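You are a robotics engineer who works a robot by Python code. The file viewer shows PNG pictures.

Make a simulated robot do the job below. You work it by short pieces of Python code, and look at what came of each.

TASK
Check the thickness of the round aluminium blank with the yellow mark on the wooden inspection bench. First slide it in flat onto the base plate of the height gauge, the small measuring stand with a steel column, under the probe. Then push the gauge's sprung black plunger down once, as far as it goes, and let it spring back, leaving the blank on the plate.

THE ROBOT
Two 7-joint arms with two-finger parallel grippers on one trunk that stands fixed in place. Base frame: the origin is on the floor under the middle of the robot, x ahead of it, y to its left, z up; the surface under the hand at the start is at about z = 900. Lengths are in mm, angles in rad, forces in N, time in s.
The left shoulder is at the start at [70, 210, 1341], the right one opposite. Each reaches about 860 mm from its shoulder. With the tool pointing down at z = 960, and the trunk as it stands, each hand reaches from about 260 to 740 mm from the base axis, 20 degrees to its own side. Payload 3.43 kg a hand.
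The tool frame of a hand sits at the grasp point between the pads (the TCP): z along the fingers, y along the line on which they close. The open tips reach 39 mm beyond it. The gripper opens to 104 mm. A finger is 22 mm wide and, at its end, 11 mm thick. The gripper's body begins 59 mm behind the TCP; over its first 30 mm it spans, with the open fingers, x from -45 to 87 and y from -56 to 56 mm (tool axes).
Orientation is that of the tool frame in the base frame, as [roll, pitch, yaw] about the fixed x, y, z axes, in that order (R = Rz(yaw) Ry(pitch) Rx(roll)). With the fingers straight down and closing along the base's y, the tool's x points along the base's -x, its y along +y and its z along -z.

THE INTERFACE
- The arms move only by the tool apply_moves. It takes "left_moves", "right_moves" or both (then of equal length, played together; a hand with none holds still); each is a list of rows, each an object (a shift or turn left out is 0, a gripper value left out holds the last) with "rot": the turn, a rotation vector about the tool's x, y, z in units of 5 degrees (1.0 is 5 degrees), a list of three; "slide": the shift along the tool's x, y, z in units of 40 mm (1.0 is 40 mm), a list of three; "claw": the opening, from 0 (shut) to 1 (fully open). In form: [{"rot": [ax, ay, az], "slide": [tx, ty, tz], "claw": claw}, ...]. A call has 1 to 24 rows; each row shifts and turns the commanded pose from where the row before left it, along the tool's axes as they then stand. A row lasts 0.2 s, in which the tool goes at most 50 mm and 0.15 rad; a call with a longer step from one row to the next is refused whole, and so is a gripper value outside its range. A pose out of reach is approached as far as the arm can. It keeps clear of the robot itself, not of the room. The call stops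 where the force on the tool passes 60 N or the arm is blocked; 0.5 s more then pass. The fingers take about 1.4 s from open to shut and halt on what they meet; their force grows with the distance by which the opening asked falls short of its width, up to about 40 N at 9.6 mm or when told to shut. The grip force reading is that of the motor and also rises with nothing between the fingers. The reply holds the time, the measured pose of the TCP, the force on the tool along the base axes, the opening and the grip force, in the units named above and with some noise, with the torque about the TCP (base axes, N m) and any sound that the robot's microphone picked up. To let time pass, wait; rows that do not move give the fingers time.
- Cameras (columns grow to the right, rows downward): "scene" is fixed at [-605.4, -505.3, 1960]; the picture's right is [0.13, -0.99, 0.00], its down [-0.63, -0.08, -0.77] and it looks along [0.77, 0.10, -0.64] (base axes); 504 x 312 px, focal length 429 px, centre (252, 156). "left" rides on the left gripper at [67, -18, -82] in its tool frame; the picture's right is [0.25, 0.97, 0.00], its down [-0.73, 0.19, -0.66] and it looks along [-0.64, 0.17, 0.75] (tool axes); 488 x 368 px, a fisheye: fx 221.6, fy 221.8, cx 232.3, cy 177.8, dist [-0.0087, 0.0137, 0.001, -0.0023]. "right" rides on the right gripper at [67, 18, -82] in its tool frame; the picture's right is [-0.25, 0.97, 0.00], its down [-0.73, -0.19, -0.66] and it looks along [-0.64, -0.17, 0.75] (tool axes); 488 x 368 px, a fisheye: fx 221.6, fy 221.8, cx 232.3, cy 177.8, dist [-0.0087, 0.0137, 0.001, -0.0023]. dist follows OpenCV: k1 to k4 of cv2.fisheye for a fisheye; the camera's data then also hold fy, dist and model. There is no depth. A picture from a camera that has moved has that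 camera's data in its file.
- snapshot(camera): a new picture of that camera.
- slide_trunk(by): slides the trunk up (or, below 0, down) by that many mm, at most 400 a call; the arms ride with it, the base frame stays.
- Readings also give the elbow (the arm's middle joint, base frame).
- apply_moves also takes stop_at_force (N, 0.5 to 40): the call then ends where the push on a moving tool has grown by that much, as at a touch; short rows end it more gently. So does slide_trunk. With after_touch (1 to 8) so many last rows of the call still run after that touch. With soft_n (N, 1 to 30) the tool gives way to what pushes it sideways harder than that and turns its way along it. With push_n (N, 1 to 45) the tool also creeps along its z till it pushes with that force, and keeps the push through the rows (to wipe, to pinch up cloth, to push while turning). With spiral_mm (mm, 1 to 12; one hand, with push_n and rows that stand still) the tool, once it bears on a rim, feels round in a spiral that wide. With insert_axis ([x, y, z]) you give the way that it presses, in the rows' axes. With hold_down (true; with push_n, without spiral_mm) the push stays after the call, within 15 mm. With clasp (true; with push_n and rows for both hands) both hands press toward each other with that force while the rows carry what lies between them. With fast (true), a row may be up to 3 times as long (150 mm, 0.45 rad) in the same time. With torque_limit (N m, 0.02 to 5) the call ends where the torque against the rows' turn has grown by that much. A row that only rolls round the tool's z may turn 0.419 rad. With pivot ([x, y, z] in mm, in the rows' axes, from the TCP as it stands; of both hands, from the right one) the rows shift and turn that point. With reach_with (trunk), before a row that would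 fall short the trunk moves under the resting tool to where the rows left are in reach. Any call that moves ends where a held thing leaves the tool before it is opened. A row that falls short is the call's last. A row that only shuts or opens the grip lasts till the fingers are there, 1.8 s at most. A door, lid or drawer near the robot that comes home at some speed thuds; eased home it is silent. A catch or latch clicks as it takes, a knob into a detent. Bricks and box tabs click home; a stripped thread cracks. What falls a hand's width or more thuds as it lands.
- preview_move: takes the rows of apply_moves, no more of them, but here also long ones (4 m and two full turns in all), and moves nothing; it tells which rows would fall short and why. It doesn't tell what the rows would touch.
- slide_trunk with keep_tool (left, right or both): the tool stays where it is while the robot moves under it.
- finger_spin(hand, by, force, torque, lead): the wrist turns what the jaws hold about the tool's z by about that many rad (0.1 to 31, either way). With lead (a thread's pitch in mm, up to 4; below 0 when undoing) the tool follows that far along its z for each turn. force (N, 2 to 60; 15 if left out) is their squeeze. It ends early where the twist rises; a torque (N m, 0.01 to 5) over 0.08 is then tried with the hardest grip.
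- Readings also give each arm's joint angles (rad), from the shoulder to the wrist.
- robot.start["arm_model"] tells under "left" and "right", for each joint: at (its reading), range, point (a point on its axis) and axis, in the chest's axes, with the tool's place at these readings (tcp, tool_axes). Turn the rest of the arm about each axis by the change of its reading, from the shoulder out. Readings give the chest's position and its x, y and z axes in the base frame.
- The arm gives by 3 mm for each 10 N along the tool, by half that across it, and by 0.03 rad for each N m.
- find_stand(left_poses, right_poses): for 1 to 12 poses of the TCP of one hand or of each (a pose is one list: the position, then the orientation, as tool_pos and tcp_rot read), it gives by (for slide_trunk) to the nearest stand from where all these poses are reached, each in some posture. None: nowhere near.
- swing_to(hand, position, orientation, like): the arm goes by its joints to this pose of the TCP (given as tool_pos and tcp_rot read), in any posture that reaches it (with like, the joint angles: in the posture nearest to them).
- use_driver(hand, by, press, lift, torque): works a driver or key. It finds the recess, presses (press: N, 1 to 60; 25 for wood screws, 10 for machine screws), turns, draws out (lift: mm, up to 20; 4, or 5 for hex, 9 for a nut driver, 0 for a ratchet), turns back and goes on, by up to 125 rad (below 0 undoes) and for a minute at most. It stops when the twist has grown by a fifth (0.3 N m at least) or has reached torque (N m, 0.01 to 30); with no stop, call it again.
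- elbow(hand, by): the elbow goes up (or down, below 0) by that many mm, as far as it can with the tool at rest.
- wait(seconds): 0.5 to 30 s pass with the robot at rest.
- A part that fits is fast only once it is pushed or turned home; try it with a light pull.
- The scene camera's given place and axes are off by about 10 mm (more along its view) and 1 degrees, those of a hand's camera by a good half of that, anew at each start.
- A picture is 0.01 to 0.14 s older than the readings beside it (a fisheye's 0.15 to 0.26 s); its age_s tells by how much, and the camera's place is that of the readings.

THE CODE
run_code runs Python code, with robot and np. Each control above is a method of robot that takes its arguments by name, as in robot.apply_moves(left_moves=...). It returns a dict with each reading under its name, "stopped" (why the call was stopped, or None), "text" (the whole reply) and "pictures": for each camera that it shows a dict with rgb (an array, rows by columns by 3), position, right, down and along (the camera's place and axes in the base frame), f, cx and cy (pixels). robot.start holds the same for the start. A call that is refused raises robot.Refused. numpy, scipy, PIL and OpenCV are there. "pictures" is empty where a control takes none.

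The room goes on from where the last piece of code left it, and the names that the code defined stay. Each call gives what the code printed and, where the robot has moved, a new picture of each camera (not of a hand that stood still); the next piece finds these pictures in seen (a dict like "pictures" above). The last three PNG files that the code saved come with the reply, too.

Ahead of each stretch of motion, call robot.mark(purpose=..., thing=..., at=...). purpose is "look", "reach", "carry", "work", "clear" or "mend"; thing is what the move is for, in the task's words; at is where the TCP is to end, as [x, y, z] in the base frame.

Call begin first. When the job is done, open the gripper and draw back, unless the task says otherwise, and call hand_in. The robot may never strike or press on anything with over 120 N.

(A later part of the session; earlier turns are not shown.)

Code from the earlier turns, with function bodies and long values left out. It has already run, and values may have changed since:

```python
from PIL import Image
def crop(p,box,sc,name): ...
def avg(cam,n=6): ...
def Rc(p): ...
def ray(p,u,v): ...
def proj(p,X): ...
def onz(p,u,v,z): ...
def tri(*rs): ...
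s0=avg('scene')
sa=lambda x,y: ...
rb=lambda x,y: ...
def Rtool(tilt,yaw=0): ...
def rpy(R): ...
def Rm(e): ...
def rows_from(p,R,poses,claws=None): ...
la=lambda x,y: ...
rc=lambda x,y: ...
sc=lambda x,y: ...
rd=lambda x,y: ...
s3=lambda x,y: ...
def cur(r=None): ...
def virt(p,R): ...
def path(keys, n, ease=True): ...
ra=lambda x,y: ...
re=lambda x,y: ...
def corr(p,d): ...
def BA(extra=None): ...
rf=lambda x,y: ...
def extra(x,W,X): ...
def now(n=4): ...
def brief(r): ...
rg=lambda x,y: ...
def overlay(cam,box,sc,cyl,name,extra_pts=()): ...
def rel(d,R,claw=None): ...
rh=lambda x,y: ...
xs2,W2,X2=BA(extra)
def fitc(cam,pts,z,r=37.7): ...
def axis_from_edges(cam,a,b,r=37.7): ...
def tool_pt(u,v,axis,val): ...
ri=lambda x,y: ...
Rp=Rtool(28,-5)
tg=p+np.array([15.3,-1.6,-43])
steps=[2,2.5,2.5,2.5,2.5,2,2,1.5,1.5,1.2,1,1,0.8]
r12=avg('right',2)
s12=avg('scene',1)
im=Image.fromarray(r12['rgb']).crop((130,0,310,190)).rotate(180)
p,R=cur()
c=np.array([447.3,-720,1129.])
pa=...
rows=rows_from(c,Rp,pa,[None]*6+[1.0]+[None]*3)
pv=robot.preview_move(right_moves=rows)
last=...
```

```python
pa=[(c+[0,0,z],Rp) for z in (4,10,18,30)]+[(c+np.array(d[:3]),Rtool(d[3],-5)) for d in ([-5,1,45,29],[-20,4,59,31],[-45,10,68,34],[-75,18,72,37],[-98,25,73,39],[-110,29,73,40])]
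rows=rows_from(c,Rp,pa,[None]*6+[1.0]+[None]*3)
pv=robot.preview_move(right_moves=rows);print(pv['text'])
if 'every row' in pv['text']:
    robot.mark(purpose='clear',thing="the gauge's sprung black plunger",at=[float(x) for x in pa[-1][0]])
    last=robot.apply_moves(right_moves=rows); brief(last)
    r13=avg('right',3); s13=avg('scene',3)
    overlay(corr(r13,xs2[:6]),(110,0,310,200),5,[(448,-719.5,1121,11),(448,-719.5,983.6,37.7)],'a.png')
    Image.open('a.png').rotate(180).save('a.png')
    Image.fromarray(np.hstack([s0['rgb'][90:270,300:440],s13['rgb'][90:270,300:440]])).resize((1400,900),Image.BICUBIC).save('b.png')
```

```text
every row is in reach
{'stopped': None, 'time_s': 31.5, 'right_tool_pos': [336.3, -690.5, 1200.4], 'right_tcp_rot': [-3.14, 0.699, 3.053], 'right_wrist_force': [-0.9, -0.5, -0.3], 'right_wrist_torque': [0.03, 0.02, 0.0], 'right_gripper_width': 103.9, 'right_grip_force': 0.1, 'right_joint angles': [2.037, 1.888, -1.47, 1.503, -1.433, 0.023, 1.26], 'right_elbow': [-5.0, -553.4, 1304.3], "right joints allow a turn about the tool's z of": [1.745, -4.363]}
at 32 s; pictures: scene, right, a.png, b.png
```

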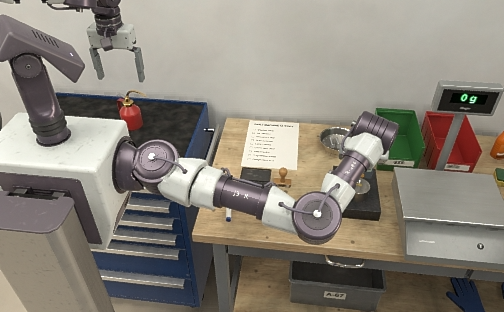

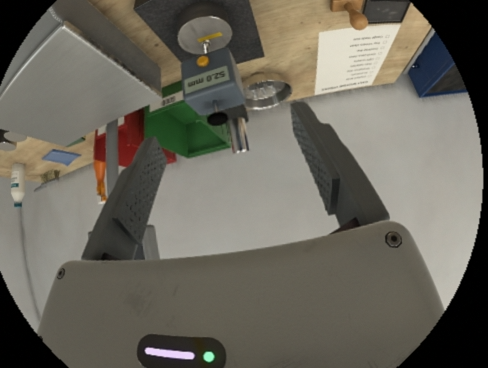

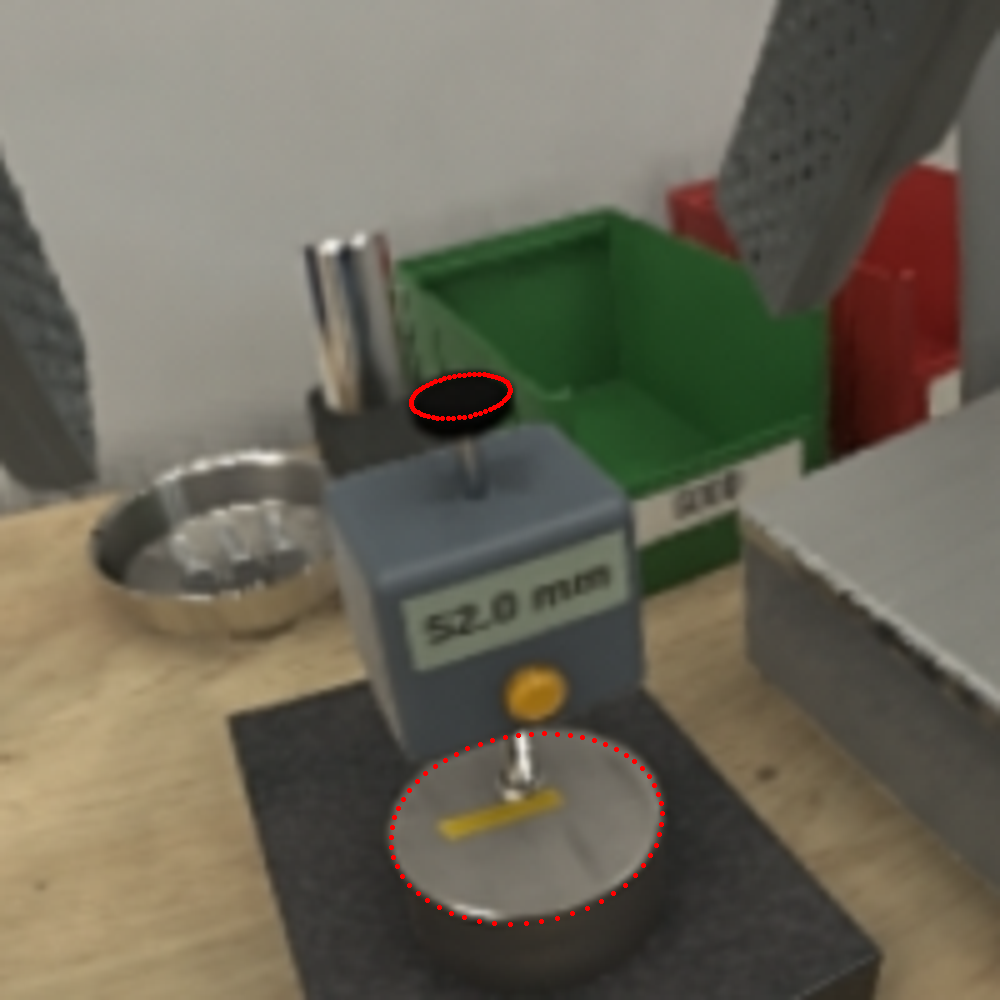

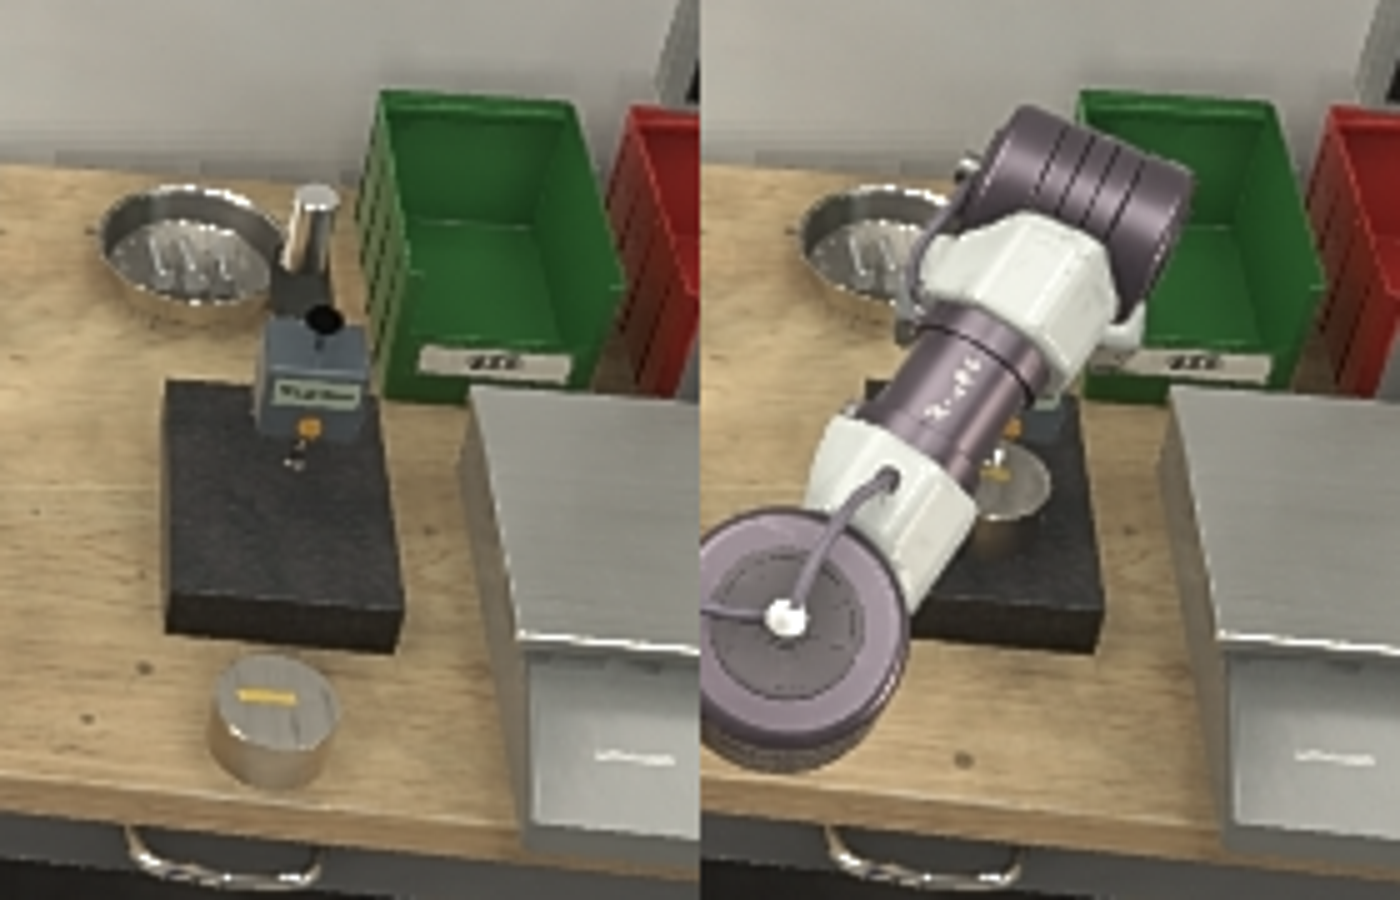

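Request:
hand_in()

```text
Handed in.
```

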